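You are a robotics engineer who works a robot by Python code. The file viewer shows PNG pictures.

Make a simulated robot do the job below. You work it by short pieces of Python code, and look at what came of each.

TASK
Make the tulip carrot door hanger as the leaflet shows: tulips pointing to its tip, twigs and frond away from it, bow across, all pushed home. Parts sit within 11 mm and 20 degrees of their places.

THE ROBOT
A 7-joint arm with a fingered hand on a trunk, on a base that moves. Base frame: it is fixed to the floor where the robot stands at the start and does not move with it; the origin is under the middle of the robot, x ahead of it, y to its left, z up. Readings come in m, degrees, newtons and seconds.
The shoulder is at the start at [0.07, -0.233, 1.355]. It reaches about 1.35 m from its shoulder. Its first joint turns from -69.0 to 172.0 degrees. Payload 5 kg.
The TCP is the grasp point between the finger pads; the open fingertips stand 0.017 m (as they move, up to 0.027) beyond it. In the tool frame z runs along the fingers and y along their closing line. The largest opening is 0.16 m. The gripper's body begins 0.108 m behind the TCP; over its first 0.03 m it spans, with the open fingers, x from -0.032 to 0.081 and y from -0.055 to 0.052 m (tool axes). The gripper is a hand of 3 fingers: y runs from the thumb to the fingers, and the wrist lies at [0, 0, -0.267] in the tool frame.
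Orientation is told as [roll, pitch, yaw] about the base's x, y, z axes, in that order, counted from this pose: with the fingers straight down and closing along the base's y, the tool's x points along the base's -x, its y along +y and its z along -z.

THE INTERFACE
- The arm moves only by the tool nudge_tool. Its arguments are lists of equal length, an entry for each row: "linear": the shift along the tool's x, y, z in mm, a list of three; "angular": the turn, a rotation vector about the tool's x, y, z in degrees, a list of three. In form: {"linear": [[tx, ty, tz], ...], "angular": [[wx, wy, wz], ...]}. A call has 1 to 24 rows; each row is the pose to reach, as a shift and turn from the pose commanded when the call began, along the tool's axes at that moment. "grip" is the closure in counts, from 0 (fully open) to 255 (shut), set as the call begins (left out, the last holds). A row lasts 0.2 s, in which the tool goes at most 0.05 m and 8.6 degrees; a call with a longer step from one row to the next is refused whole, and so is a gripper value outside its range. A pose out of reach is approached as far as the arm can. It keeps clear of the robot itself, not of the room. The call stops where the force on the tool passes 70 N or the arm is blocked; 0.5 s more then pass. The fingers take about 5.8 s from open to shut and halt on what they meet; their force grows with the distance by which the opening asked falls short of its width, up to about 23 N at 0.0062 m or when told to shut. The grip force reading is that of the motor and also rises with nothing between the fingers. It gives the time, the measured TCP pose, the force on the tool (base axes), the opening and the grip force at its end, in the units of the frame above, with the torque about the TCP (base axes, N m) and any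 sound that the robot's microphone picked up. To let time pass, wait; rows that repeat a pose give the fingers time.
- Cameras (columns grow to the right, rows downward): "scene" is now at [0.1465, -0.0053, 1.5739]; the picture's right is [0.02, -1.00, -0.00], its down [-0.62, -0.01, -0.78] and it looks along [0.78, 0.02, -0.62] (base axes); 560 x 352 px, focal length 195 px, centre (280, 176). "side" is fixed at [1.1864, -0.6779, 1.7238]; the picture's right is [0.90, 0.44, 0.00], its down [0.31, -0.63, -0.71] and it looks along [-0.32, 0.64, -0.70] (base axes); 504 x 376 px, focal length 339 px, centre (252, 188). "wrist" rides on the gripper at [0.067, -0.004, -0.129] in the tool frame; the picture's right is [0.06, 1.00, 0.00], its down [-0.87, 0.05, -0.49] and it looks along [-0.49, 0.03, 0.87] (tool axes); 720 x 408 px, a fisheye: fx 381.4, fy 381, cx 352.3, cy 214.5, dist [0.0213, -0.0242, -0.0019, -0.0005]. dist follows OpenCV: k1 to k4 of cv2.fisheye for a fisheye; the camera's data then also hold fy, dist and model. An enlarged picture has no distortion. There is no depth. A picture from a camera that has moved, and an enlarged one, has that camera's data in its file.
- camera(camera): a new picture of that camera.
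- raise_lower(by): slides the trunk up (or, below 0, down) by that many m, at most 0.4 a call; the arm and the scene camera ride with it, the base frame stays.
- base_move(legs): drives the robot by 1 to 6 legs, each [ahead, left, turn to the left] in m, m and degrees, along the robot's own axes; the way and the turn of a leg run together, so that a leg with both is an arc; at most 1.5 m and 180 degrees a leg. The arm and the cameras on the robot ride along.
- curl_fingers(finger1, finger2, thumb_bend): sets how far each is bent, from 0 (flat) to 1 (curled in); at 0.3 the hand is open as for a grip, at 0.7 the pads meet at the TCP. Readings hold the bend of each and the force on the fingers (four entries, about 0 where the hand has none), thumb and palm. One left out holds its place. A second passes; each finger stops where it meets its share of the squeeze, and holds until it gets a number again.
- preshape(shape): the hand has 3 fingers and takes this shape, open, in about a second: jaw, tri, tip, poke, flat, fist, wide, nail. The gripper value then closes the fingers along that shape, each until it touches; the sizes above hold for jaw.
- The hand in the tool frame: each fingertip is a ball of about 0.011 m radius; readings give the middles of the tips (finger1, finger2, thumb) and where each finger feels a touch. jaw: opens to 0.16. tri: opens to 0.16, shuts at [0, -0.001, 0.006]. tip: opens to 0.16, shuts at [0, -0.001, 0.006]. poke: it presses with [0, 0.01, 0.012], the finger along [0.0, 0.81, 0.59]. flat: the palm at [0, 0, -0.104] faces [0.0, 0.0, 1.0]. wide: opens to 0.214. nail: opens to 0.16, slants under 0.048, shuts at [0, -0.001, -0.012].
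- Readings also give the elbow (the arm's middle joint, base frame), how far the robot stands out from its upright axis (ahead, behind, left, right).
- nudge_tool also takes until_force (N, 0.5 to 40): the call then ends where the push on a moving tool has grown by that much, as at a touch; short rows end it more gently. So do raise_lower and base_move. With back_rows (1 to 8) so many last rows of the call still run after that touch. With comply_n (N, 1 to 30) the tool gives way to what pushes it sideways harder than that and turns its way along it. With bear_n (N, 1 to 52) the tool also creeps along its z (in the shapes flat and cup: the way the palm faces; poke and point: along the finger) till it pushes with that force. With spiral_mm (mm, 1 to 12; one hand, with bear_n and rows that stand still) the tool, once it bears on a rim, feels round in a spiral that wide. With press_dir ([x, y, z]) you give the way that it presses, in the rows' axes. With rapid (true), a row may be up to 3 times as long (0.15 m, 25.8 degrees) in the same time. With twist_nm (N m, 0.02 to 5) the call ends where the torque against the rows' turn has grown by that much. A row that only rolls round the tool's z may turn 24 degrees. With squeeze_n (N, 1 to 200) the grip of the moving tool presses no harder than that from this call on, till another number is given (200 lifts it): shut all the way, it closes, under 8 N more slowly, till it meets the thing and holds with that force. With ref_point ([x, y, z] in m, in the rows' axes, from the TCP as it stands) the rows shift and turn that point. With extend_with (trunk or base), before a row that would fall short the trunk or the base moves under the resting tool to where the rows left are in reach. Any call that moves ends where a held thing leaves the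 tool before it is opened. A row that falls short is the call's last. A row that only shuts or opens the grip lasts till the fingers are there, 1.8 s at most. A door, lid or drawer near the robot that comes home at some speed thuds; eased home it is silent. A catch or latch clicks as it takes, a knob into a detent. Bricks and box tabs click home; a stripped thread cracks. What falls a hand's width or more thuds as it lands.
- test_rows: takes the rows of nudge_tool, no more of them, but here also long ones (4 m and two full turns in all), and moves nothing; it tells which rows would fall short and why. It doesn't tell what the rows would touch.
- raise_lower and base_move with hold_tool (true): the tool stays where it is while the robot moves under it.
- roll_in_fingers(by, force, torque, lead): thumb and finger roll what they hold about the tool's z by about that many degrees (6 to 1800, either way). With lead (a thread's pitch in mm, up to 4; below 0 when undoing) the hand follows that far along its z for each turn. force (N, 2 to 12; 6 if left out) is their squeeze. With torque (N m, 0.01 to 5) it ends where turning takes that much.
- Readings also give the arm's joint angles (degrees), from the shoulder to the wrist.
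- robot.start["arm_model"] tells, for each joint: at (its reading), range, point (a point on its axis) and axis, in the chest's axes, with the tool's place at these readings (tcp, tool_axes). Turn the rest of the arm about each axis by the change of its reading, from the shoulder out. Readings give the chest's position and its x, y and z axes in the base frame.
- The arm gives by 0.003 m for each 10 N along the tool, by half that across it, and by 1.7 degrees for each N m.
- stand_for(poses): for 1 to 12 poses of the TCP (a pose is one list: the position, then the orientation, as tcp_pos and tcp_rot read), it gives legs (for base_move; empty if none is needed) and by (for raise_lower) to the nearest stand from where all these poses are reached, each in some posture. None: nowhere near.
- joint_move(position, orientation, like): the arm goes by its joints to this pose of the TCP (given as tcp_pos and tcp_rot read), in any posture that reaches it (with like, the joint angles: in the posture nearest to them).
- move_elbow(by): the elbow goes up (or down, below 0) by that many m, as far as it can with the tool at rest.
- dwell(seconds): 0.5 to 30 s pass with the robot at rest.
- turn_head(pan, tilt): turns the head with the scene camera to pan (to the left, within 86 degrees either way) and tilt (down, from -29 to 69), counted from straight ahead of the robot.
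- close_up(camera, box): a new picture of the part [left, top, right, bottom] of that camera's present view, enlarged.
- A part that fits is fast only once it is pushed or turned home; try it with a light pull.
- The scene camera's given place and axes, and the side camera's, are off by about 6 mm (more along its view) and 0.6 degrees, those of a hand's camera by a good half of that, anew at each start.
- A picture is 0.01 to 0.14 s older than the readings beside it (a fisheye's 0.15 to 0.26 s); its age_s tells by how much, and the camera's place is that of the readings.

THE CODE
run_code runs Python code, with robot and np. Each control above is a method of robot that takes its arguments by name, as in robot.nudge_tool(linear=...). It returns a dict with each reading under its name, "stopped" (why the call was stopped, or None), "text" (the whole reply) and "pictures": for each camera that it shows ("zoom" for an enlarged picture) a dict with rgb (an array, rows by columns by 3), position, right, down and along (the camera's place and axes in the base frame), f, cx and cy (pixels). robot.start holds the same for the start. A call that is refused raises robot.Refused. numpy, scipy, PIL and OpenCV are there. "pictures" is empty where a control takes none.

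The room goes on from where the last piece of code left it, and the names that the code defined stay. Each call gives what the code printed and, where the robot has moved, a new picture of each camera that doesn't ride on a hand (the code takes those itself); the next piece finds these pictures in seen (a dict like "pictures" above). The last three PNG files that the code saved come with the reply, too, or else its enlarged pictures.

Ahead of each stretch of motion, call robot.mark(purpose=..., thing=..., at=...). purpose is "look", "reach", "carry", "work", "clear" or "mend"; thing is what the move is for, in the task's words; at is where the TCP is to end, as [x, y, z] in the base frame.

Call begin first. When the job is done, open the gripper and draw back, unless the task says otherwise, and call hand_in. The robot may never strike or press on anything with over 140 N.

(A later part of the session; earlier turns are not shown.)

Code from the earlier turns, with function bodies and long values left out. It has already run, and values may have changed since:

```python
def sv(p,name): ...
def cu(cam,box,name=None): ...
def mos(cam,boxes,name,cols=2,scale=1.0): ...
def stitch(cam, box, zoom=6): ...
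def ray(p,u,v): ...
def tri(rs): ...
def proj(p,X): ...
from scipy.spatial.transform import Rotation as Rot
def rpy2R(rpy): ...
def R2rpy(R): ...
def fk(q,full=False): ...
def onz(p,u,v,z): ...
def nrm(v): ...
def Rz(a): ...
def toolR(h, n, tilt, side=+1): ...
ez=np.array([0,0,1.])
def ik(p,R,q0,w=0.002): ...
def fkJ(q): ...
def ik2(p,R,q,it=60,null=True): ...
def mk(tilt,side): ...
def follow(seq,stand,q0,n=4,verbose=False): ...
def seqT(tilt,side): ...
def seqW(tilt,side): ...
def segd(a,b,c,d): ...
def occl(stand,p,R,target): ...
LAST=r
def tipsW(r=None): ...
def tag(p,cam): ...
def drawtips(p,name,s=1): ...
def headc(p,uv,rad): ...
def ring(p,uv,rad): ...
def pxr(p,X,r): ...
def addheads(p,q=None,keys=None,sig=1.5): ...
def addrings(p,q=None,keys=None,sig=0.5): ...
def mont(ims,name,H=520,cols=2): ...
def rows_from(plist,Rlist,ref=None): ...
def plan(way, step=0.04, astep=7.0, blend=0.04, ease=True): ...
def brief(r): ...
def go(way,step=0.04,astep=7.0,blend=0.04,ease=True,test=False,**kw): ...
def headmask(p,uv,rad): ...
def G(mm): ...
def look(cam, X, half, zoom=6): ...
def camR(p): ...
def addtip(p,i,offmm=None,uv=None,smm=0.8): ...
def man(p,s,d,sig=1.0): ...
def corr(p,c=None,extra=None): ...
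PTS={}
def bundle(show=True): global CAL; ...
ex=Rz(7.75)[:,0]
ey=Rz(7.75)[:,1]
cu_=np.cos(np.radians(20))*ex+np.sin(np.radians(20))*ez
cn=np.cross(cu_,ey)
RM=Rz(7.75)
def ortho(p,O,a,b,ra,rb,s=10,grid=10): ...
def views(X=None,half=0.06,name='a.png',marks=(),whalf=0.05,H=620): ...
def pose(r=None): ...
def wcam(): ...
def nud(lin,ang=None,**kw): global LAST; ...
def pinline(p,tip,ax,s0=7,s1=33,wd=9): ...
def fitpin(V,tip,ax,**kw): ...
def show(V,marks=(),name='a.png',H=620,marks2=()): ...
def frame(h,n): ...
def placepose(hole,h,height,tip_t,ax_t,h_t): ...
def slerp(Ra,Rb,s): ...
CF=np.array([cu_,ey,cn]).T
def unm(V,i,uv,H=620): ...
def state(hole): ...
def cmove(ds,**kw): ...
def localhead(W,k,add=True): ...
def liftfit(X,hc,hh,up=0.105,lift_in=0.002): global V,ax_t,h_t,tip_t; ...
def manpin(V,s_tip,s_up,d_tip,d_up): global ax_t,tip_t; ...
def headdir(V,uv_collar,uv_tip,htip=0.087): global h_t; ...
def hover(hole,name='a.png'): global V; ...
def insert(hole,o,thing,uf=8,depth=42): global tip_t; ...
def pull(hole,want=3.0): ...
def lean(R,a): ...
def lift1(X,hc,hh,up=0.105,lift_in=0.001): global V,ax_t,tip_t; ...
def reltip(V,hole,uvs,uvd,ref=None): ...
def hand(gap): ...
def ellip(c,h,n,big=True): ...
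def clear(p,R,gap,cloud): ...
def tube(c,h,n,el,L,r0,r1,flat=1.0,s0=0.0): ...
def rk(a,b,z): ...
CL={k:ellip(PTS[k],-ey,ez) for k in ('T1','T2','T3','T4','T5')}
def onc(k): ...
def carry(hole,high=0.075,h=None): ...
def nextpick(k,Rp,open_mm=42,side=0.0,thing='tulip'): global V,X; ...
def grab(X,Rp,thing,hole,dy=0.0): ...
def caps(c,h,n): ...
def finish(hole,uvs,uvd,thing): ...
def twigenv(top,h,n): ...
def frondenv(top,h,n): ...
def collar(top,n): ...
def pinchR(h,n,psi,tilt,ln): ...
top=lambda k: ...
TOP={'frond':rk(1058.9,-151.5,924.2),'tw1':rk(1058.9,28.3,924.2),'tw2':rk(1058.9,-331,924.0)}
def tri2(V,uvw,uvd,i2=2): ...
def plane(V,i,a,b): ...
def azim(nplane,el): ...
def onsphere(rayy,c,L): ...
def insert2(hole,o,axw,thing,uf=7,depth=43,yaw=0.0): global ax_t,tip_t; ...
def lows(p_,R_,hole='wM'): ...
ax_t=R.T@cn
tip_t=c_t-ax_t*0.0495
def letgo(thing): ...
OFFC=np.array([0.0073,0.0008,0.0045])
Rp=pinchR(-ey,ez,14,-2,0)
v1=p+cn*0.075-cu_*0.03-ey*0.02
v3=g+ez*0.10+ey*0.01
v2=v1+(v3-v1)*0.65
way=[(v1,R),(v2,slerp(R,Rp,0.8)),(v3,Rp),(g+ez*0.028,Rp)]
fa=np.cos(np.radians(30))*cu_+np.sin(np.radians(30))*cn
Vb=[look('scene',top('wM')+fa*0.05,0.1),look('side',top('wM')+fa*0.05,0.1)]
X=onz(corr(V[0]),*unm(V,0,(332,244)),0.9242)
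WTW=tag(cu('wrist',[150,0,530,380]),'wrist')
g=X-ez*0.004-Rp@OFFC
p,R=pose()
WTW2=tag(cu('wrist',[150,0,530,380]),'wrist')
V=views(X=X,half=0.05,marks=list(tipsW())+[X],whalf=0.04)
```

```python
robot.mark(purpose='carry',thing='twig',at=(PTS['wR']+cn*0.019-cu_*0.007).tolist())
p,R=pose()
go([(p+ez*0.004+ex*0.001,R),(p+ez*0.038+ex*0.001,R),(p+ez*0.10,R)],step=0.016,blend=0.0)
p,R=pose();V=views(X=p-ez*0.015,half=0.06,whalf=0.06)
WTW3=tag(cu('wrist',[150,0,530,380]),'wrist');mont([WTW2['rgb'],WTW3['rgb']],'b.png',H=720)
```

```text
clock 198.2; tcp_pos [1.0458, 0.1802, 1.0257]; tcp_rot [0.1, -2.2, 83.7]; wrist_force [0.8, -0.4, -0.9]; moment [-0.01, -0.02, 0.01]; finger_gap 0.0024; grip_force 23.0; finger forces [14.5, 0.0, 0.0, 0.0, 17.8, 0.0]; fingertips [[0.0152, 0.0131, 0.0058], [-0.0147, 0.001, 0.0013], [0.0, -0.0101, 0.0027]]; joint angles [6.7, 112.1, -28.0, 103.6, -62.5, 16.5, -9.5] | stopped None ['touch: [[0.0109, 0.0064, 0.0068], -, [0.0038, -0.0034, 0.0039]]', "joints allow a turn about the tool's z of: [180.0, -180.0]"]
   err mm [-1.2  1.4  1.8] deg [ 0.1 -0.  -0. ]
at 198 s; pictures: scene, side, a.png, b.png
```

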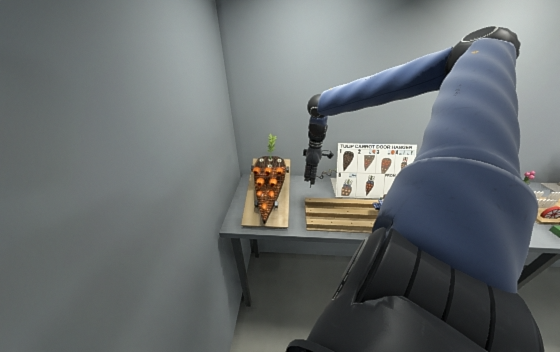

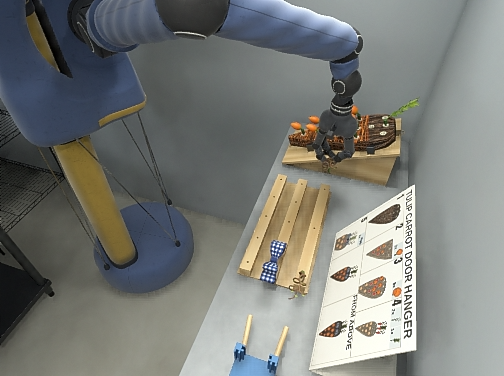

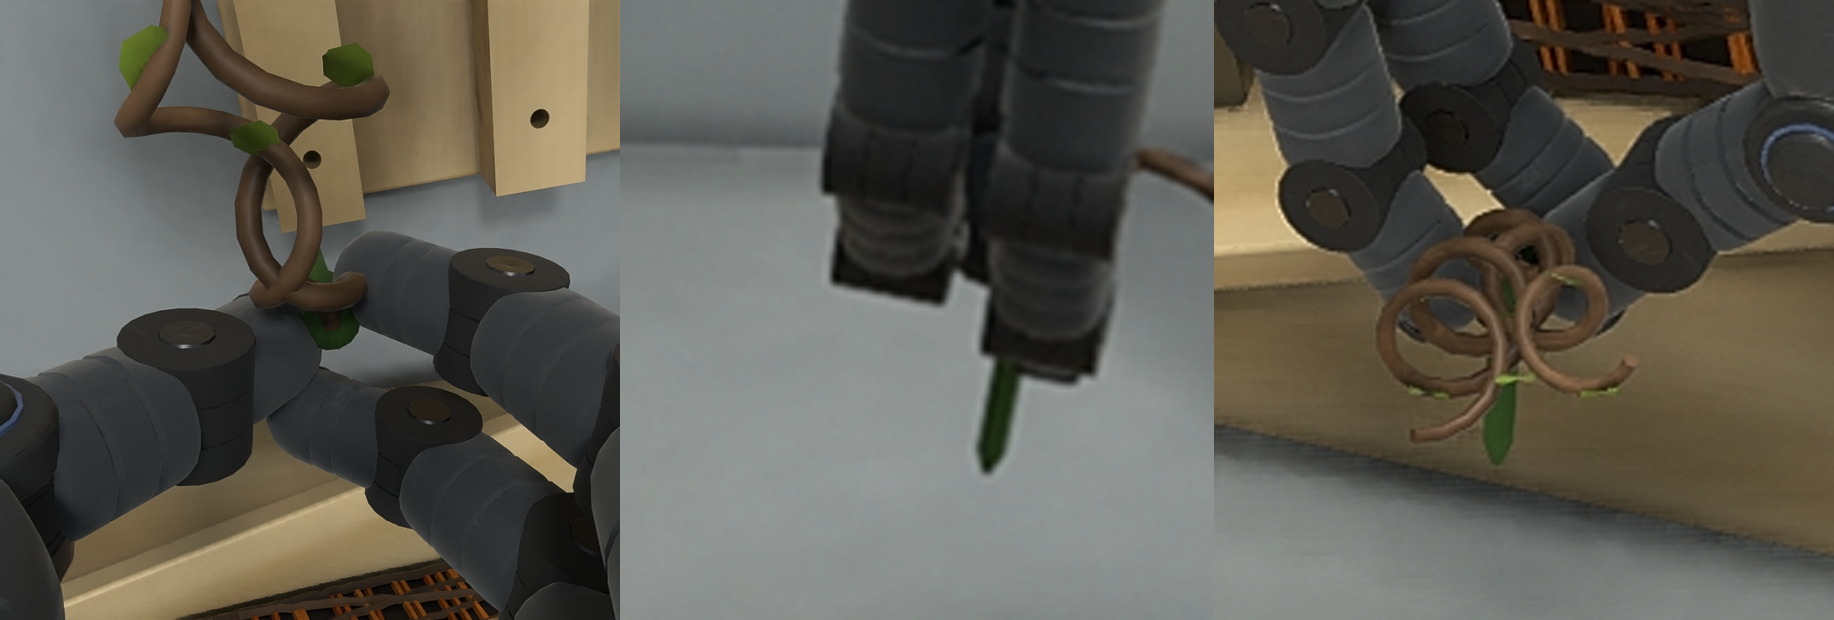

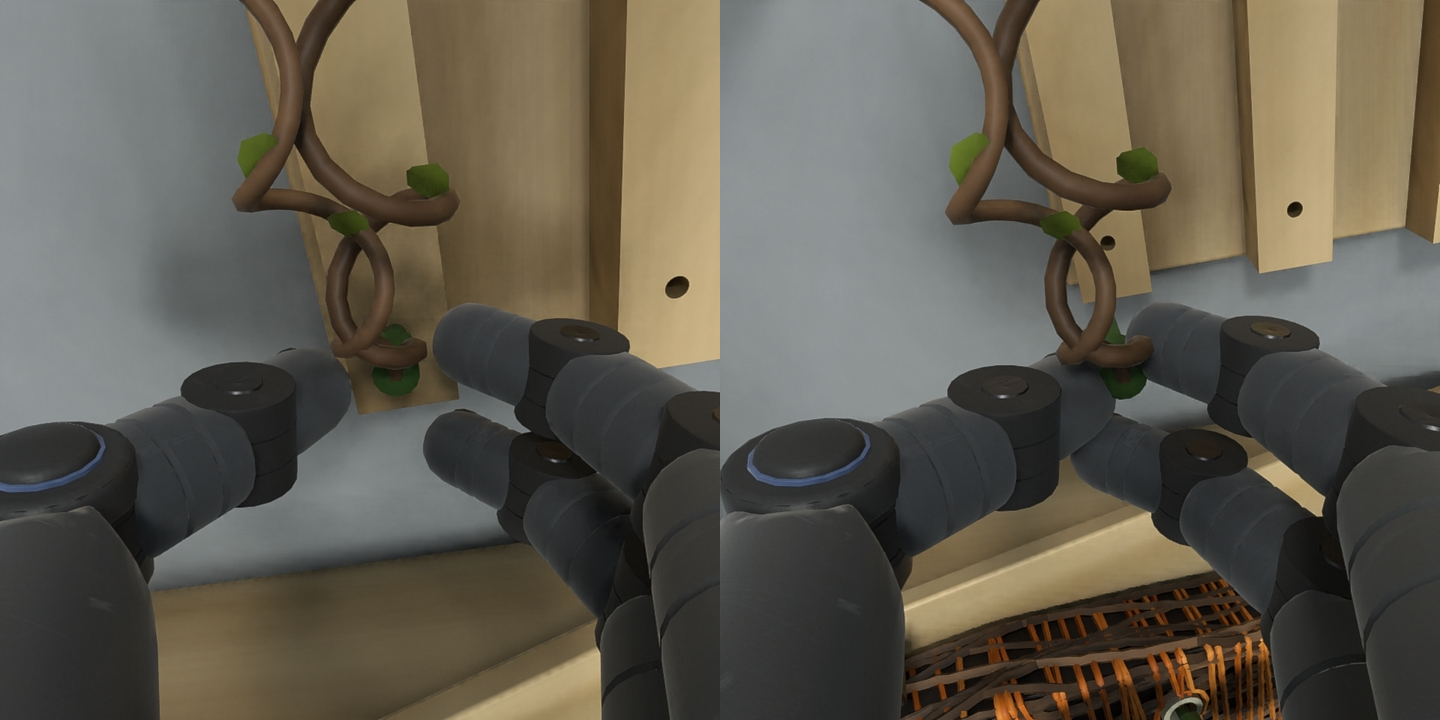

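```python
p,R=pose()
manpin(V,(987,474),(1004,368),(1497,467),(1503,395));a1=ax_t.copy()
tt=p+R@tip_t;tp=onsphere(ray(corr(V[0]),*unm(V,0,(332,320))),tt,0.0565);print(R.T@(tp-p)*1000,R.T@nrm(tp-tt))
ax_t=nrm(R.T@nrm(tp-tt)+a1)
def feataz(W,uv_top,uv,tp,ax,hh,ref):
    q=corr(W);P_=[]
    for u,h_ in ((uv_top,0),(uv,hh)):
        o,d=ray(q,*u);P_.append(o+d*((tp+ax*h_-o)@ax)/(d@ax))
    v=frame(ref,ax).T@(P_[1]-P_[0]);return np.degrees(np.arctan2(v[1],v[0])),(v*1000).round(1)
das=[]
for a,b,hh in (((348,222),(340,223),0.024),((301,100),(286,105),0.038)):
    u0=feataz(WTW2,(395.5,376),a,X,ez,hh,-ey);u1=feataz(WTW3,(403,378),b,tp,R@ax_t,hh,R[:,0]);print(u0,u1);das.append(u1[0]-u0[0])
print(das)
az=np.radians(np.mean(das));h_t=frame(np.array([1.,0,0]),ax_t)@np.array([np.cos(az),np.sin(az),0]);print(h_t)
fh=Rot.from_rotvec(cn*np.radians(-4.3)).apply(cu_)
FR=np.vstack([frondenv(top('wM'),fh,cn),collar(top('wM'),cn)])
for k in ('wR','wL'):
    pf,Rq=placepose(k,cu_,-0.038,tip_t,ax_t,h_t);print(k,lows(pf,Rq,k),clear(pf,Rq,5,FR),clear(pf,Rq,16,FR),R2rpy(Rq))
```

```text
in hand [ 0.0066 -0.0025  0.057 ] [ 0.0158  0.0785 -0.9968] [0.4, 0.4]
[7.5647 2.5176 0.7077] [ 0.0165  0.0886 -0.9959]
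(np.float64(1.5275679605024988), array([43.4,  1.2, 24. ])) (np.float64(22.757712964309512), array([40.6, 17. , 24. ]))
(np.float64(2.3051631190242525), array([63.4,  2.6, 38. ])) (np.float64(23.29777277026733), array([58.6, 25.2, 38. ]))
[np.float64(21.230145003807014), np.float64(20.992609651243075)]
[ 0.9328 -0.3602 -0.0151]
wR [3.5, 3.0, 1.7] 7.8 3.6 [ -2.7153  19.522  165.2861]
wL [3.5, 3.0, 1.7] 12.0 9.7 [ -2.7153  19.522  165.2861]
at 198 s; pictures: none, as the robot has not moved
```

```python
def carryW(hole,yaw=2.5,high=0.04,back=0.0):
    h=Rot.from_rotvec(cn*np.radians(yaw)).apply(cu_)
    pq,Rq=placepose(hole,h,0.010,tip_t,ax_t,h_t);p,R=pose()
    v2=pq+cn*(high+0.005)-ey*0.09-cu_*(0.02+back);v1=p+(v2-p)*0.25;v1[2]=p[2]+0.06
    way=[(v1,slerp(R,Rq,0.15)),(v2,slerp(R,Rq,0.85)),(pq+cn*high-cu_*back,Rq),(pq+cn*0.015,Rq),(pq,Rq)]
    lin,ang=plan(way,step=0.036,astep=6.5,blend=0.02);t=robot.test_rows(linear=lin,angular=ang)['text'];print(len(lin),t[:200]);assert t.startswith('every row')
    cl=[]
    for l,a in zip(lin,ang):
        pk=p+R@np.array(l)/1000;Rk=R@Rot.from_rotvec(np.radians(a)).as_matrix()
        tk=pk+Rk@tip_t;ak=Rk@ax_t;own=np.vstack([twigenv(tk+ak*0.0565,frame(Rk@h_t,ak)[:,0],ak)[::5],[tk+ak*s for s in np.linspace(0,.05,8)]])
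        cl.append((clear(pk,Rk,5,OBST),round(float(np.linalg.norm(own[:,None]-OBST[None,::3],axis=2).min()*1000))))
    print(cl);assert min(c[0] for c in cl)>4 and min(c[1] for c in cl)>6
    go(way,step=0.036,astep=6.5,blend=0.02);hover(hole)
LF=np.array([rk(1127+150*s,b,866+266*s) for s in np.linspace(0,1,25) for b in np.linspace(-550,-122,40)])
OBST=np.vstack([FR,LF]+[caps(onc(k),-cu_,cn)[::4] for k in ('uL','uM','uR')])
carryW('wR')
```

```text
17 every row is in reach
fingertips at the last pose, as now bent (base frame): [[1.152, 0.344, 1.107], [1.126, 0.361, 1.101], [1.142, 0.369, 1.105]]
[(105.7, 140), (98.5, 131), (92.8, 122), (89.9, 117), (87.6, 112), (85.6, 107), (84.0, 104), (83.4, 101), (83.5, 99), (84.3, 98), (86.1, 98), (88.4, 99), (81.0, 91), (69.7, 78), (55.8, 50), (37.2, 32), (28.9, 21)]
clock 202.1; tcp_pos [1.1379, 0.3587, 1.1062]; tcp_rot [-1.5, 19.9, 167.9]; wrist_force [0.0, -0.2, 0.1]; moment [0.01, -0.01, -0.03]; finger_gap 0.0014; grip_force 23.0; finger forces [15.5, 0.1, 0.1, 0.0, 18.9, 0.0]; fingertips [[0.0152, 0.0131, 0.0058], [-0.014, 0.0003, 0.0017], [-0.0003, -0.0109, 0.004]]; joint angles [-28.2, 132.5, -4.4, 95.8, -49.9, 12.5, -77.6] | stopped None ['touch: [[0.0105, 0.0078, 0.006], -, [0.0029, -0.0045, 0.0036]]', "joints allow a turn about the tool's z of: [260.0, -100.0]"]
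   err mm [ 0.3 -0.9 -2.5] deg [-0.4  0.  -0.1]
   tip rel [-0.8 -1.4  7.6] F(u,l,n) [ 0.  -0.2  0.1] M [-0.   -0.01 -0.03]
at 202 s; pictures: scene, side, a.png
```

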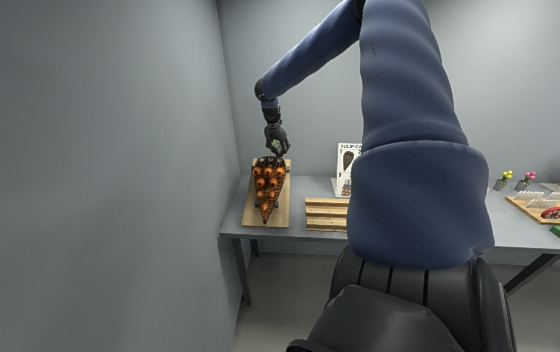

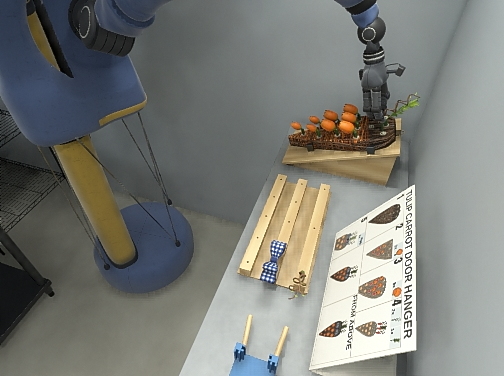

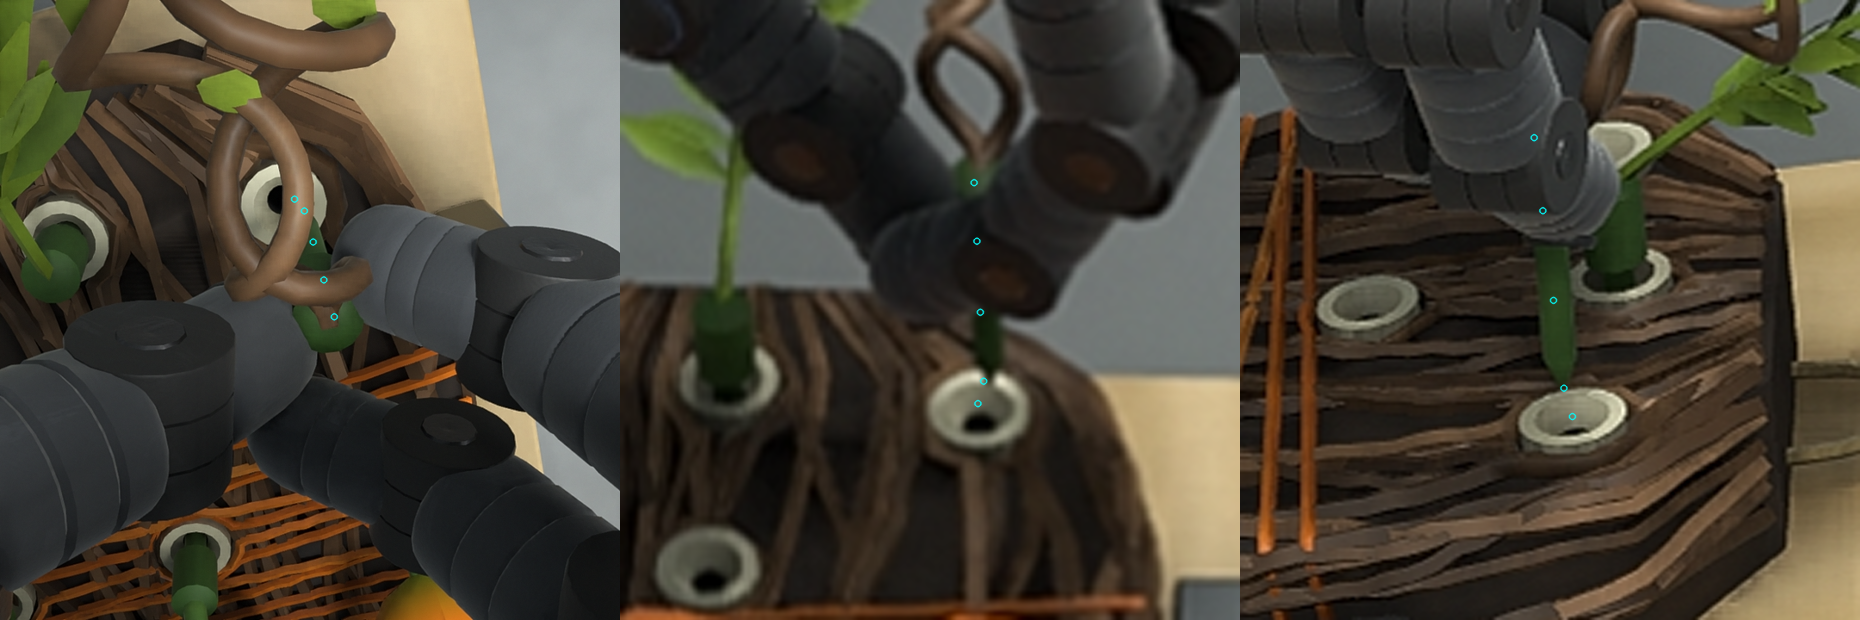

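```python
p,R=pose()
o=reltip(V,'wR',(991,381),(1563,387))
axw=nrm(np.cross(plane(V,1,(991,381),(976,180)),plane(V,2,(1563,387),(1551,255))));axw*=np.sign(axw[2]);print(CF.T@axw,CF.T@R@ax_t)
axw=nrm(axw+R@ax_t)
tp=PTS['wR']+CF@o/1000+axw*0.0565
print('azimuth',feataz(V[0],unm(V,0,(329,319)),unm(V,0,(229,90)),tp,axw,0.024,cu_)[0]-1.5)
assert np.degrees(np.arccos(axw@cn))<4 and np.abs(o[:2]).max()<5
sn,s=insert2('wR',o,axw,'twig',depth=44)
if sn: print(pull('wR',4.0))
hover('wR')
```

```text
tip rel [-0.6 -2.5  8.6] [0.1, 0.1]
[0.021  0.0277 0.9994] [0.0013 0.0067 1.    ]
azimuth 3.43232466708342
turn [ 1.  -0.6 -0. ]
clock 205.5; tcp_pos [1.1542, 0.3628, 1.0648]; tcp_rot [-2.7, 20.2, 167.7]; wrist_force [-4.6, -2.4, -0.7]; moment [0.01, 0.02, -0.06]; finger_gap 0.0013; grip_force 23.1; finger forces [16.3, 0.0, 0.0, 0.0, 18.7, 0.0]; fingertips [[0.0152, 0.0131, 0.0058], [-0.014, 0.0003, 0.0017], [-0.0003, -0.0109, 0.004]]; joint angles [-32.3, 130.6, -3.7, 94.2, -46.6, 9.8, -77.7] | stopped stopped in row 14: the force on the tool changed by as much as was asked; the commanded pose now lies on the row's line, as far along as the tool got ['touch: [[0.0104, 0.007, 0.0053], -, [0.0027, -0.0045, 0.0045]]', "joints allow a turn about the tool's z of: [260.0, -100.0]", 'heard: snap', "stopped in row 14: the force on the tool changed by as much as was asked; the commanded pose now lies on the row's line, as far along as the tool got"]
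   tip rel [  0.7  -0.6 -36.6] F(u,l,n) [-4.8 -1.8  1. ] M [-0.01  0.02 -0.06]
   tip rel [  0.7  -0.6 -36.6] F(u,l,n) [-4.8 -1.8  1. ] M [-0.01  0.02 -0.06]
clock 206.3; tcp_pos [1.154, 0.3626, 1.0652]; tcp_rot [-2.7, 20.1, 167.8]; wrist_force [-2.8, -1.4, -4.1]; moment [0.04, 0.05, -0.05]; finger_gap 0.0012; grip_force 22.6; finger forces [14.8, 0.1, 0.1, 0.0, 18.5, 0.0]; fingertips [[0.0152, 0.0131, 0.0058], [-0.014, 0.0003, 0.0017], [-0.0003, -0.0109, 0.004]]; joint angles [-32.0, 130.5, -3.8, 94.3, -46.6, 9.8, -77.8] | stopped None ['mean force: [-3.35, -0.93, -3.29]', 'touch: [[0.0107, 0.0071, 0.0047], -, [0.0022, -0.0047, 0.0037]]', "joints allow a turn about the tool's z of: [260.0, -100.0]"]
   tip rel [  0.5  -1.4 -36.5] F(u,l,n) [-4.4 -0.5 -1.9] M [ 0.03  0.04 -0.06]
(np.float64(-1.9133935868941976), np.float64(0.10901531021379895))
   tip rel [  0.5  -1.4 -36.5] F(u,l,n) [-4.4 -0.5 -1.9] M [ 0.03  0.04 -0.06]
at 206 s; pictures: scene, side, a.png
```

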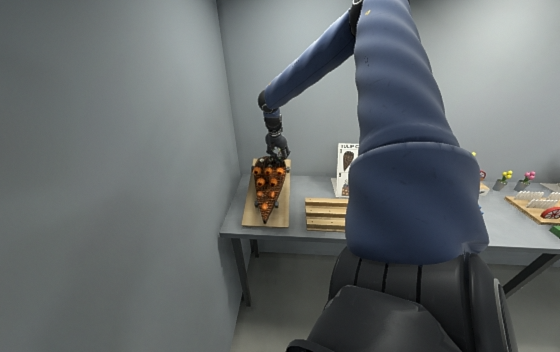

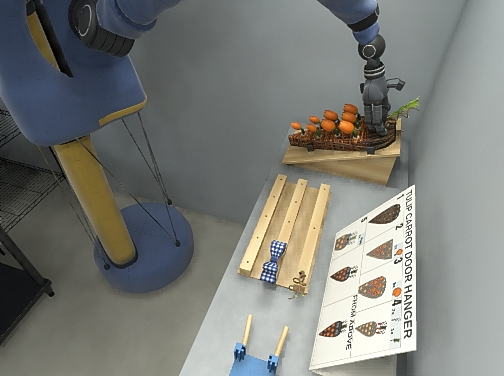

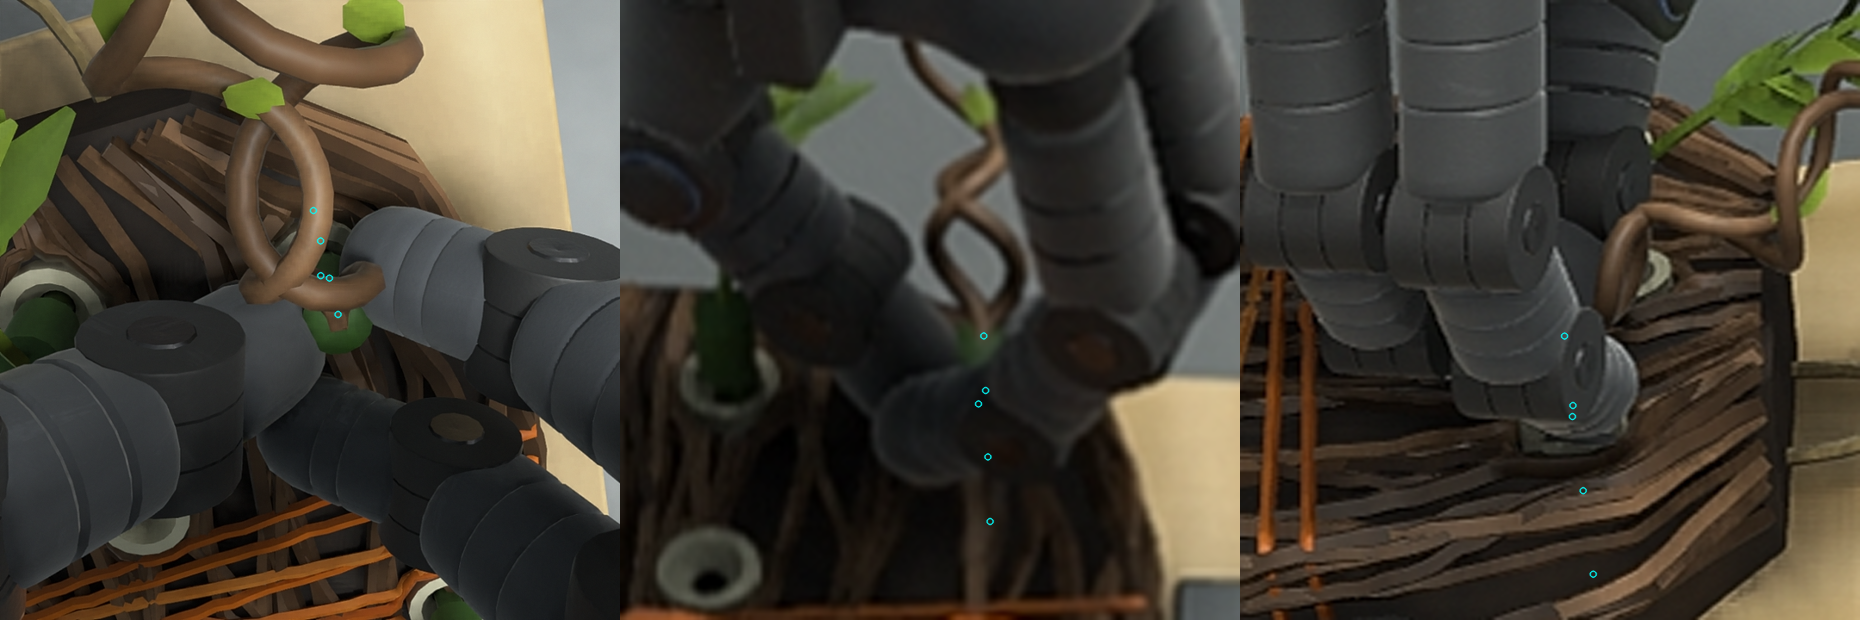

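```python
cmove([[-1.0,0,1.0]]*3);s=state('wR');Fn=(CF.T@np.array(LAST['mean force']))[2]
assert Fn<-2.5 and s[2]<-35
p,R=letgo('twig')
go([(p+cn*0.012-R[:,0]*0.003,R),(p+cn*0.04-R[:,0]*0.016,R)],step=0.014,blend=0,ease=False)
Rp=pinchR(-ey,ez,14,-2,1)
g=TOP['tw2']-ez*0.004-Rp@OFFC
print('bow clearance',clear(g,Rp,20,CL['bow']),'leaflet',clear(g,Rp,20,LF))
robot.mark(purpose='reach',thing='twig',at=g.tolist())
v1=p+cn*0.07-cu_*0.035-ey*0.02;v3=g+ez*0.10+ey*0.02;v2=v1+(v3-v1)*0.6;v2[2]=1.09
way=[(v1,R),(v2,slerp(R,Rp,0.85)),(v3,Rp),(g+ez*0.028,Rp)]
go(way,test=True)
go(way,blend=0.025,grip=G(20))
V=views(X=TOP['tw2']+ez*0.01,half=0.06,marks=list(tipsW())+[TOP['tw2']],whalf=0.045)
ta=np.cos(np.radians(28))*cu_+np.sin(np.radians(28))*cn
Vb=[look('scene',top('wM')+fa*0.05,0.11),look('side',top('wM')+fa*0.05,0.11)];show(Vb,[top(k)+ta*s for s in (0,.03,.06,.09,.12) for k in ('wM','wR')],'b.png')
```

```text
clock 207.0; tcp_pos [1.1517, 0.363, 1.0669]; tcp_rot [-2.7, 20.2, 168.0]; wrist_force [-0.3, -0.5, 0.2]; moment [0.01, -0.03, -0.02]; finger_gap 0.0012; grip_force 22.9; finger forces [15.7, 0.0, 0.0, 0.1, 18.8, 0.1]; fingertips [[0.0152, 0.0131, 0.0058], [-0.014, 0.0003, 0.0017], [-0.0003, -0.0109, 0.004]]; joint angles [-31.7, 130.6, -3.9, 94.5, -46.8, 9.7, -77.8] | stopped None ['mean force: [-0.27, -0.13, -0.05]', 'touch: [[0.011, 0.0061, 0.0058], -, [0.0027, -0.0041, 0.005]]', "joints allow a turn about the tool's z of: [260.0, -100.0]", 'heard: pop']
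   tip rel [ -0.3  -0.  -33.6] F(u,l,n) [-0.3 -0.1  0.1] M [-0.   -0.03 -0.02]
Traceback (most recent call last):
  File "code78", line 2, in <module>
    assert Fn<-2.5 and s[2]<-35
           ^^^^^^^^^^^^^^^^^^^^
AssertionError
at 207 s; pictures: scene, side
```

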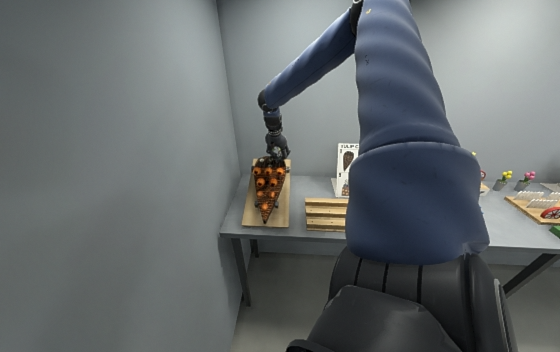

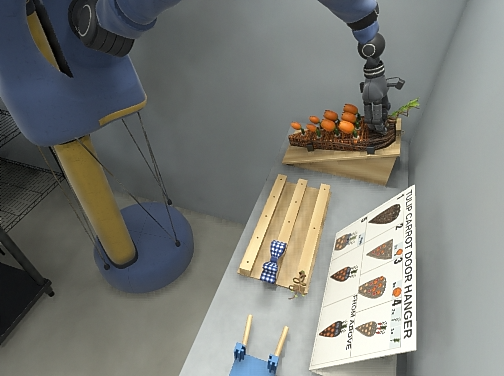

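```python
p,R=pose()
robot.mark(purpose='mend',thing='twig',at=(p+cn*0.042).tolist())
cmove([[0,0,d] for d in (5,15,27,37,42)])
hover('wR')
```

```text
clock 208.4; tcp_pos [1.1376, 0.3612, 1.1079]; tcp_rot [-2.7, 20.2, 168.0]; wrist_force [0.8, 0.8, -0.3]; moment [-0.01, -0.01, 0.02]; finger_gap 0.0011; grip_force 23.4; finger forces [16.1, 0.0, 0.0, 0.1, 19.2, 0.0]; fingertips [[0.0152, 0.0118, 0.0058], [-0.014, 0.0003, 0.0017], [-0.0003, -0.0109, 0.004]]; joint angles [-27.3, 131.9, -4.8, 96.7, -49.0, 11.3, -77.6] | stopped None ['touch: [[0.0112, 0.0061, 0.0064], -, [0.0034, -0.0037, 0.004]]', "joints allow a turn about the tool's z of: [260.0, -100.0]"]
   tip rel [-0.2  0.1  9.7] F(u,l,n) [ 0.7  0.7 -0.6] M [-0.   -0.01  0.02]
at 208 s; pictures: scene, side, a.png
```

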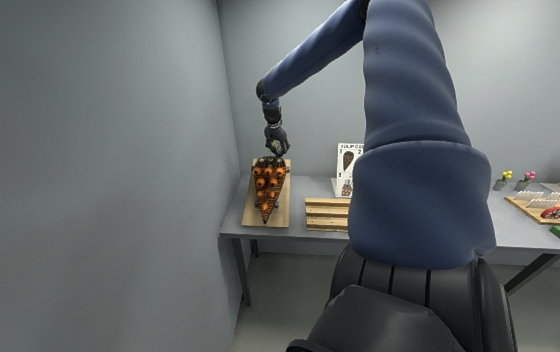

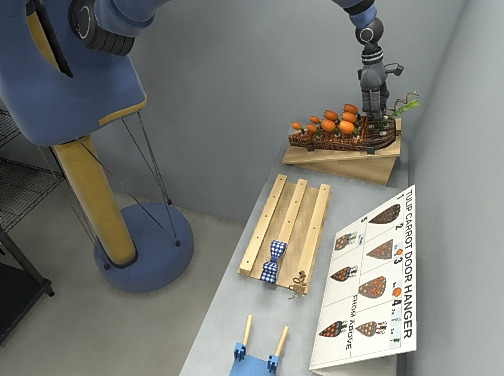

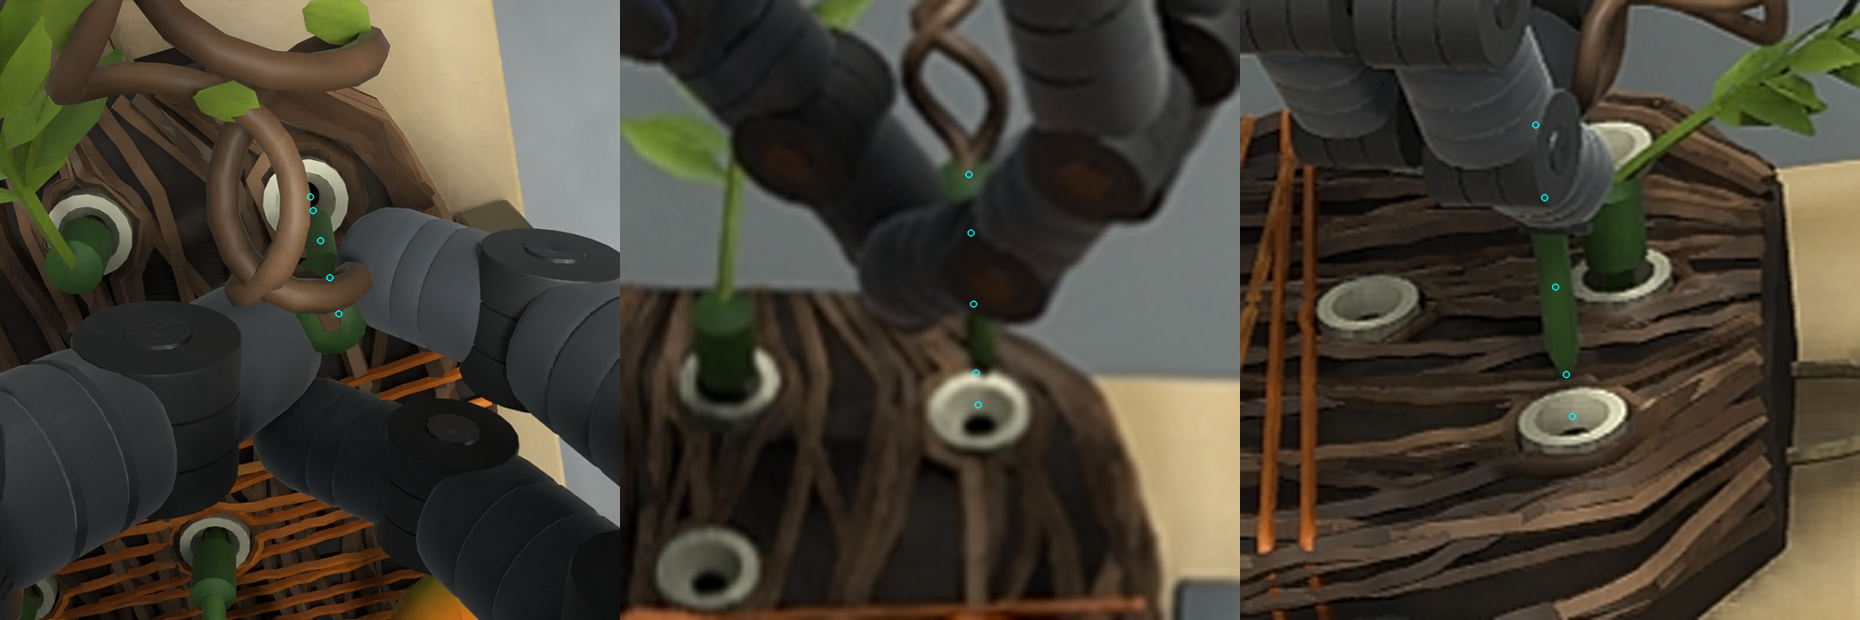

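```python
p,R=pose()
robot.mark(purpose='work',thing='twig',at=(p-cn*0.047).tolist())
r=cmove([[0,0.3,-d] for d in (4,9,14,19,24,29,34,39,43,45,47,49,51,53,55)],until_force=10);state('wR')
if 'snap' in r['text']: print(pull('wR',5.5))
```

```text
clock 211.7; tcp_pos [1.1523, 0.3632, 1.0632]; tcp_rot [-2.9, 20.3, 167.9]; wrist_force [-3.4, -2.0, 0.8]; moment [0.02, -0.01, -0.06]; finger_gap 0.001; grip_force 23.0; finger forces [16.5, 0.0, 0.0, 0.0, 19.5, 0.1]; fingertips [[0.0152, 0.0118, 0.0058], [-0.014, 0.0003, 0.0017], [-0.0003, -0.0109, 0.004]]; joint angles [-32.3, 130.6, -3.7, 94.3, -46.5, 9.7, -77.6] | stopped stopped in row 14: the force on the tool changed by as much as was asked; the commanded pose now lies on the row's line, as far along as the tool got ['touch: [[0.0102, 0.0065, 0.0055], -, [0.003, -0.0043, 0.0039]]', "joints allow a turn about the tool's z of: [260.0, -100.0]", "stopped in row 14: the force on the tool changed by as much as was asked; the commanded pose now lies on the row's line, as far along as the tool got"]
   tip rel [ -0.3   0.5 -37.8] F(u,l,n) [-3.1 -1.5  2. ] M [-0.   -0.01 -0.06]
at 212 s; pictures: scene, side
```

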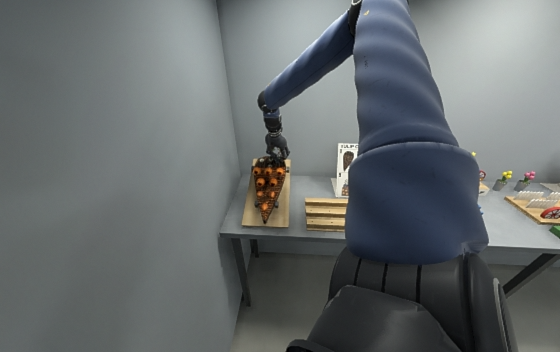

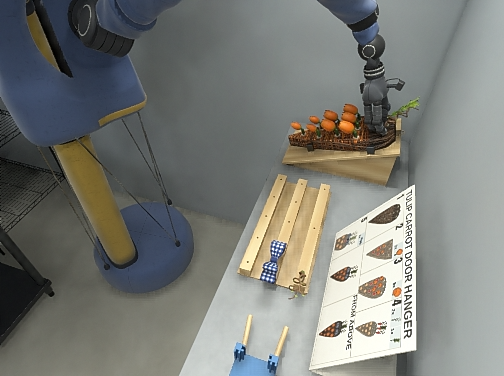

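```python
r=cmove([[-0.5,0,-1.2],[-0.8,0,-2.4],[-0.8,0,-3.0],[-0.8,0,-3.0],[-0.8,0,-3.0]]);hover('wR')
```

```text
clock 212.7; tcp_pos [1.1522, 0.3632, 1.0627]; tcp_rot [-2.9, 20.3, 167.8]; wrist_force [-7.1, -2.6, 7.3]; moment [0.07, -0.07, -0.06]; finger_gap 0.0011; grip_force 23.2; finger forces [18.0, 0.1, 0.1, 0.0, 20.5, 0.0]; fingertips [[0.0152, 0.0118, 0.0058], [-0.014, 0.0003, 0.0017], [-0.0003, -0.0109, 0.004]]; joint angles [-32.5, 130.6, -3.6, 94.1, -46.4, 9.6, -77.6] | stopped None ['mean force: [-6.78, -2.73, 7.11]', 'touch: [[0.011, 0.0056, 0.0056], -, [0.0031, -0.004, 0.0041]]', "joints allow a turn about the tool's z of: [260.0, -100.0]", 'heard: snap']
   tip rel [ -0.7   0.2 -38. ] F(u,l,n) [-4.2 -1.8  9.1] M [ 0.04 -0.08 -0.08]
at 213 s; pictures: scene, side, a.png
```

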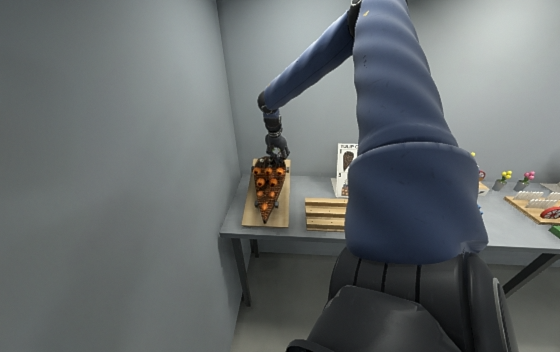

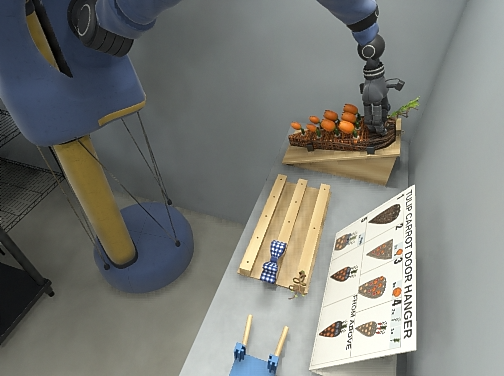

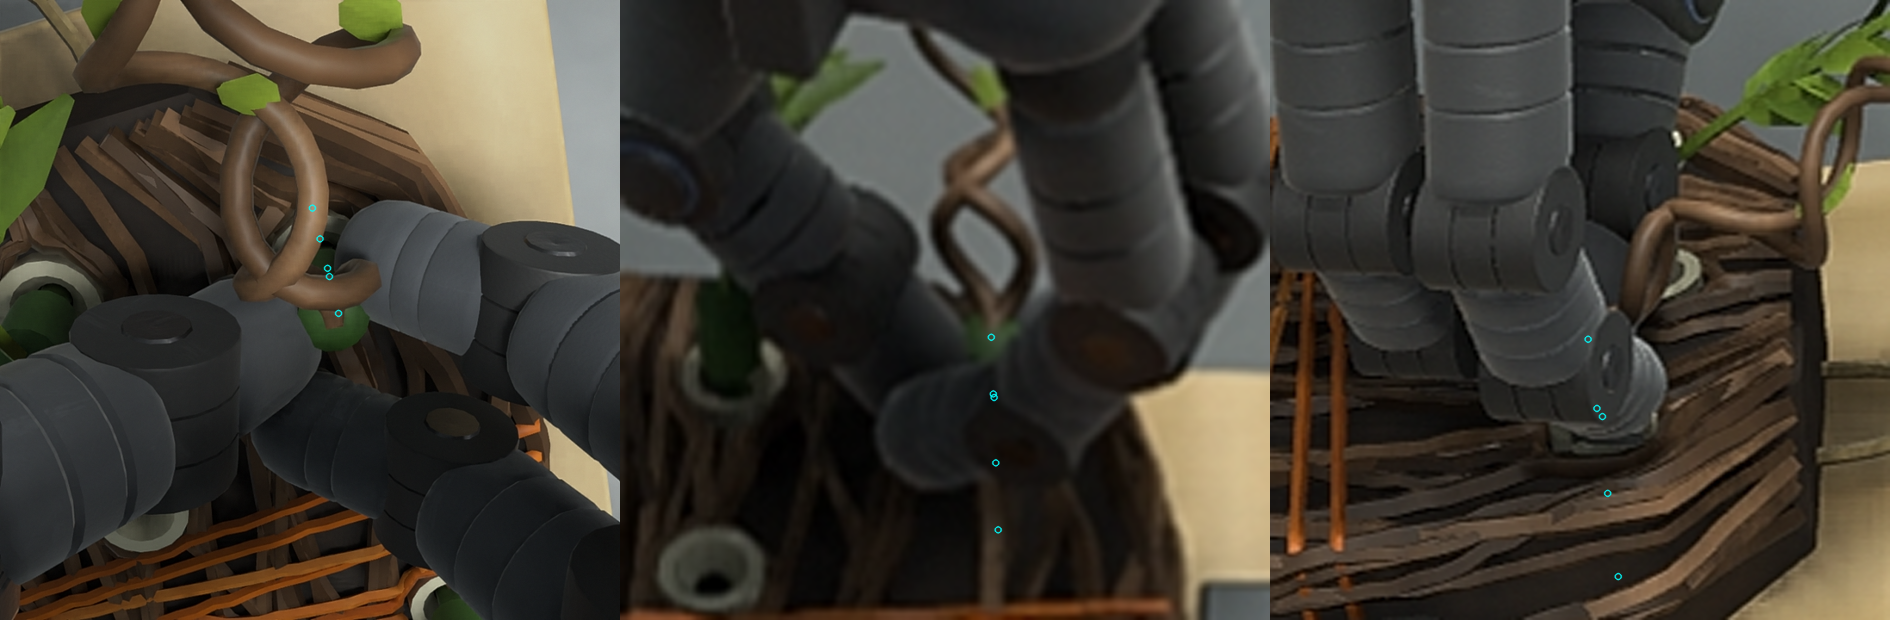

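```python
r=cmove([[0,0,d] for d in (2,4,5.3,6.3,6.3,6.3)]);state('wR')
```

```text
clock 214.0; tcp_pos [1.1524, 0.363, 1.0644]; tcp_rot [-2.9, 20.2, 167.9]; wrist_force [-0.6, -0.7, -1.3]; moment [0.01, 0.02, -0.02]; finger_gap 0.0009; grip_force 23.4; finger forces [16.3, 0.0, 0.0, 0.1, 18.8, 0.0]; fingertips [[0.0152, 0.0118, 0.0058], [-0.014, 0.0003, 0.0017], [-0.0003, -0.0109, 0.004]]; joint angles [-32.0, 130.6, -3.8, 94.5, -46.5, 9.6, -77.6] | stopped None ['mean force: [-1.14, -1.41, -1.5]', 'touch: [[0.0112, 0.0061, 0.0061], -, [0.0027, -0.0038, 0.0039]]', "joints allow a turn about the tool's z of: [260.0, -100.0]"]
   tip rel [ -0.8   0.6 -36.5] F(u,l,n) [-1.8 -1.2 -1. ] M [ 0.01  0.02 -0.02]
at 214 s; pictures: scene, side
```

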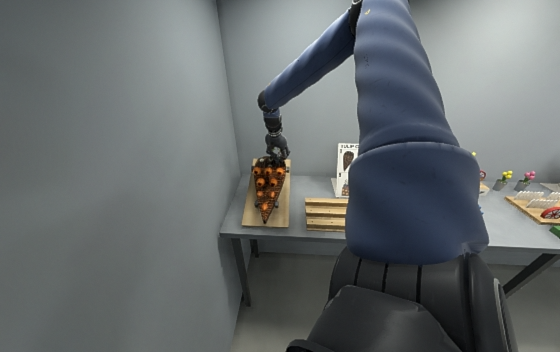

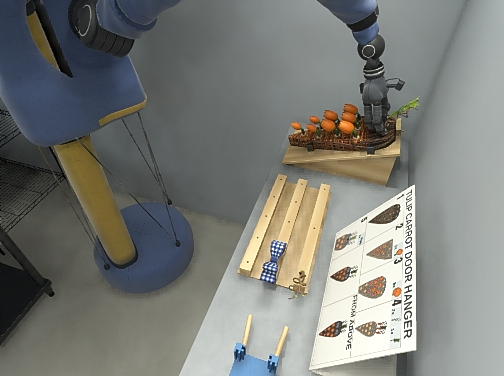

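```python
r=cmove([[0,0,d] for d in (1.1,2.2,2.2,2.2)]);state('wR')
```

```text
clock 214.9; tcp_pos [1.1517, 0.3638, 1.0676]; tcp_rot [-2.9, 20.3, 168.0]; wrist_force [-0.1, 0.3, -1.0]; moment [0.03, 0.0, -0.01]; finger_gap 0.0008; grip_force 22.5; finger forces [16.7, 0.1, 0.0, 0.1, 19.9, 0.0]; fingertips [[0.0152, 0.0118, 0.0058], [-0.014, 0.0003, 0.0017], [-0.0003, -0.0109, 0.004]]; joint angles [-31.7, 130.8, -3.9, 94.6, -46.7, 9.8, -77.6] | stopped None ['mean force: [-0.38, -0.67, 0.3]', 'touch: [[0.0112, 0.0057, 0.0059], -, [0.0029, -0.0041, 0.0044]]', "joints allow a turn about the tool's z of: [260.0, -100.0]", 'heard: pop']
   tip rel [ -0.2   0.6 -33.6] F(u,l,n) [-0.3 -0.6  0.4] M [ 0.02 -0.   -0.02]
at 215 s; pictures: scene, side
```

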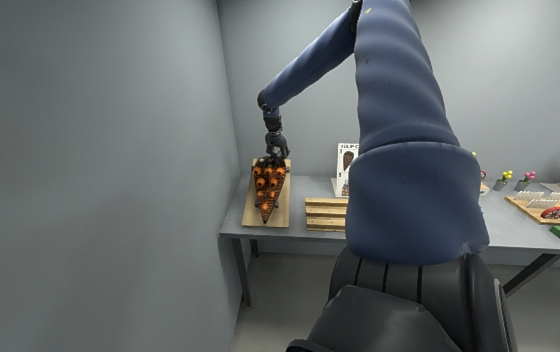

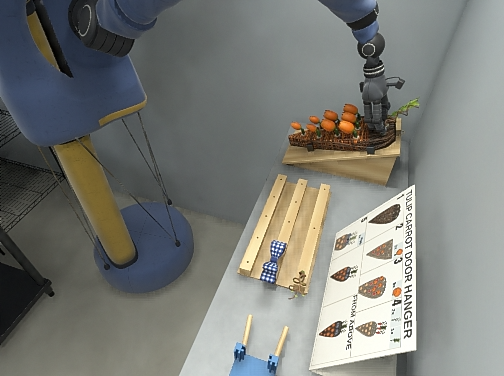

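```python
p,R=pose()
robot.mark(purpose='mend',thing='twig',at=(p+cn*0.037).tolist())
cmove([[0,0,d] for d in (5,15,26,34,37)])
robot.mark(purpose='work',thing='twig',at=(p-cn*0.004).tolist())
r=cmove([[-0.5,-0.3,-d] for d in (4,9,14,19,24,29,34,38,40,42,44,46,48)],until_force=6);state('wR')
r=cmove([[-0.5,0,-1.6],[-1,0,-3.2],[-1.2,0,-4.6],[-1.2,0,-5.2],[-1.2,0,-5.2],[-1.2,0,-5.2]]);hover('wR')
```

```text
clock 216.2; tcp_pos [1.1375, 0.3614, 1.1024]; tcp_rot [-2.9, 20.3, 168.0]; wrist_force [0.2, -0.2, 0.0]; moment [0.02, 0.02, 0.02]; finger_gap 0.0008; grip_force 23.1; finger forces [17.0, 0.1, 0.1, 0.0, 20.2, 0.0]; fingertips [[0.0152, 0.0118, 0.0058], [-0.014, 0.0003, 0.0017], [-0.0003, -0.0109, 0.004]]; joint angles [-27.8, 131.9, -4.8, 96.6, -48.6, 11.0, -77.5] | stopped None ['touch: [[0.0106, 0.0061, 0.0052], -, [0.0029, -0.0038, 0.0043]]', "joints allow a turn about the tool's z of: [260.0, -100.0]"]
clock 219.1; tcp_pos [1.1517, 0.3619, 1.064]; tcp_rot [-2.9, 20.3, 168.0]; wrist_force [-3.1, 0.3, 0.7]; moment [0.05, 0.04, 0.03]; finger_gap 0.0008; grip_force 23.0; finger forces [16.5, 0.0, 0.0, 0.0, 21.7, 0.0]; fingertips [[0.0152, 0.0118, 0.0058], [-0.014, 0.0003, 0.0017], [-0.0003, -0.0109, 0.004]]; joint angles [-32.0, 130.6, -4.0, 94.5, -46.3, 9.6, -77.7] | stopped stopped in row 12: the force on the tool changed by as much as was asked; the commanded pose now lies on the row's line, as far along as the tool got ['touch: [[0.0111, 0.005, 0.0065], -, [0.0034, -0.0045, 0.0037]]', "joints allow a turn about the tool's z of: [260.0, -100.0]", 'heard: snap', "stopped in row 12: the force on the tool changed by as much as was asked; the commanded pose now lies on the row's line, as far along as the tool got"]
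   tip rel [ -1.4  -0.8 -36.8] F(u,l,n) [-2.6  0.7  1.7] M [0.06 0.03 0.01]
clock 220.4; tcp_pos [1.1524, 0.3632, 1.0615]; tcp_rot [-3.0, 20.5, 167.9]; wrist_force [-2.7, -0.7, 10.6]; moment [-0.01, -0.05, -0.01]; finger_gap 0.0007; grip_force 22.8; finger forces [19.4, 0.0, 0.1, 0.0, 23.8, 0.0]; fingertips [[0.0152, 0.0118, 0.0058], [-0.014, 0.0003, 0.0017], [-0.0003, -0.0109, 0.004]]; joint angles [-32.3, 130.6, -3.9, 94.5, -46.2, 9.3, -77.5] | stopped None ['mean force: [-2.51, -0.46, 10.85]', 'touch: [[0.0104, 0.0061, 0.0056], -, [0.0019, -0.0042, 0.0047]]', "joints allow a turn about the tool's z of: [260.0, -100.0]"]
   tip rel [ -1.5   0.1 -37.7] F(u,l,n) [ 1.3 -0.1 11.1] M [-0.02 -0.05 -0.  ]
at 220 s; pictures: scene, side, a.png
```

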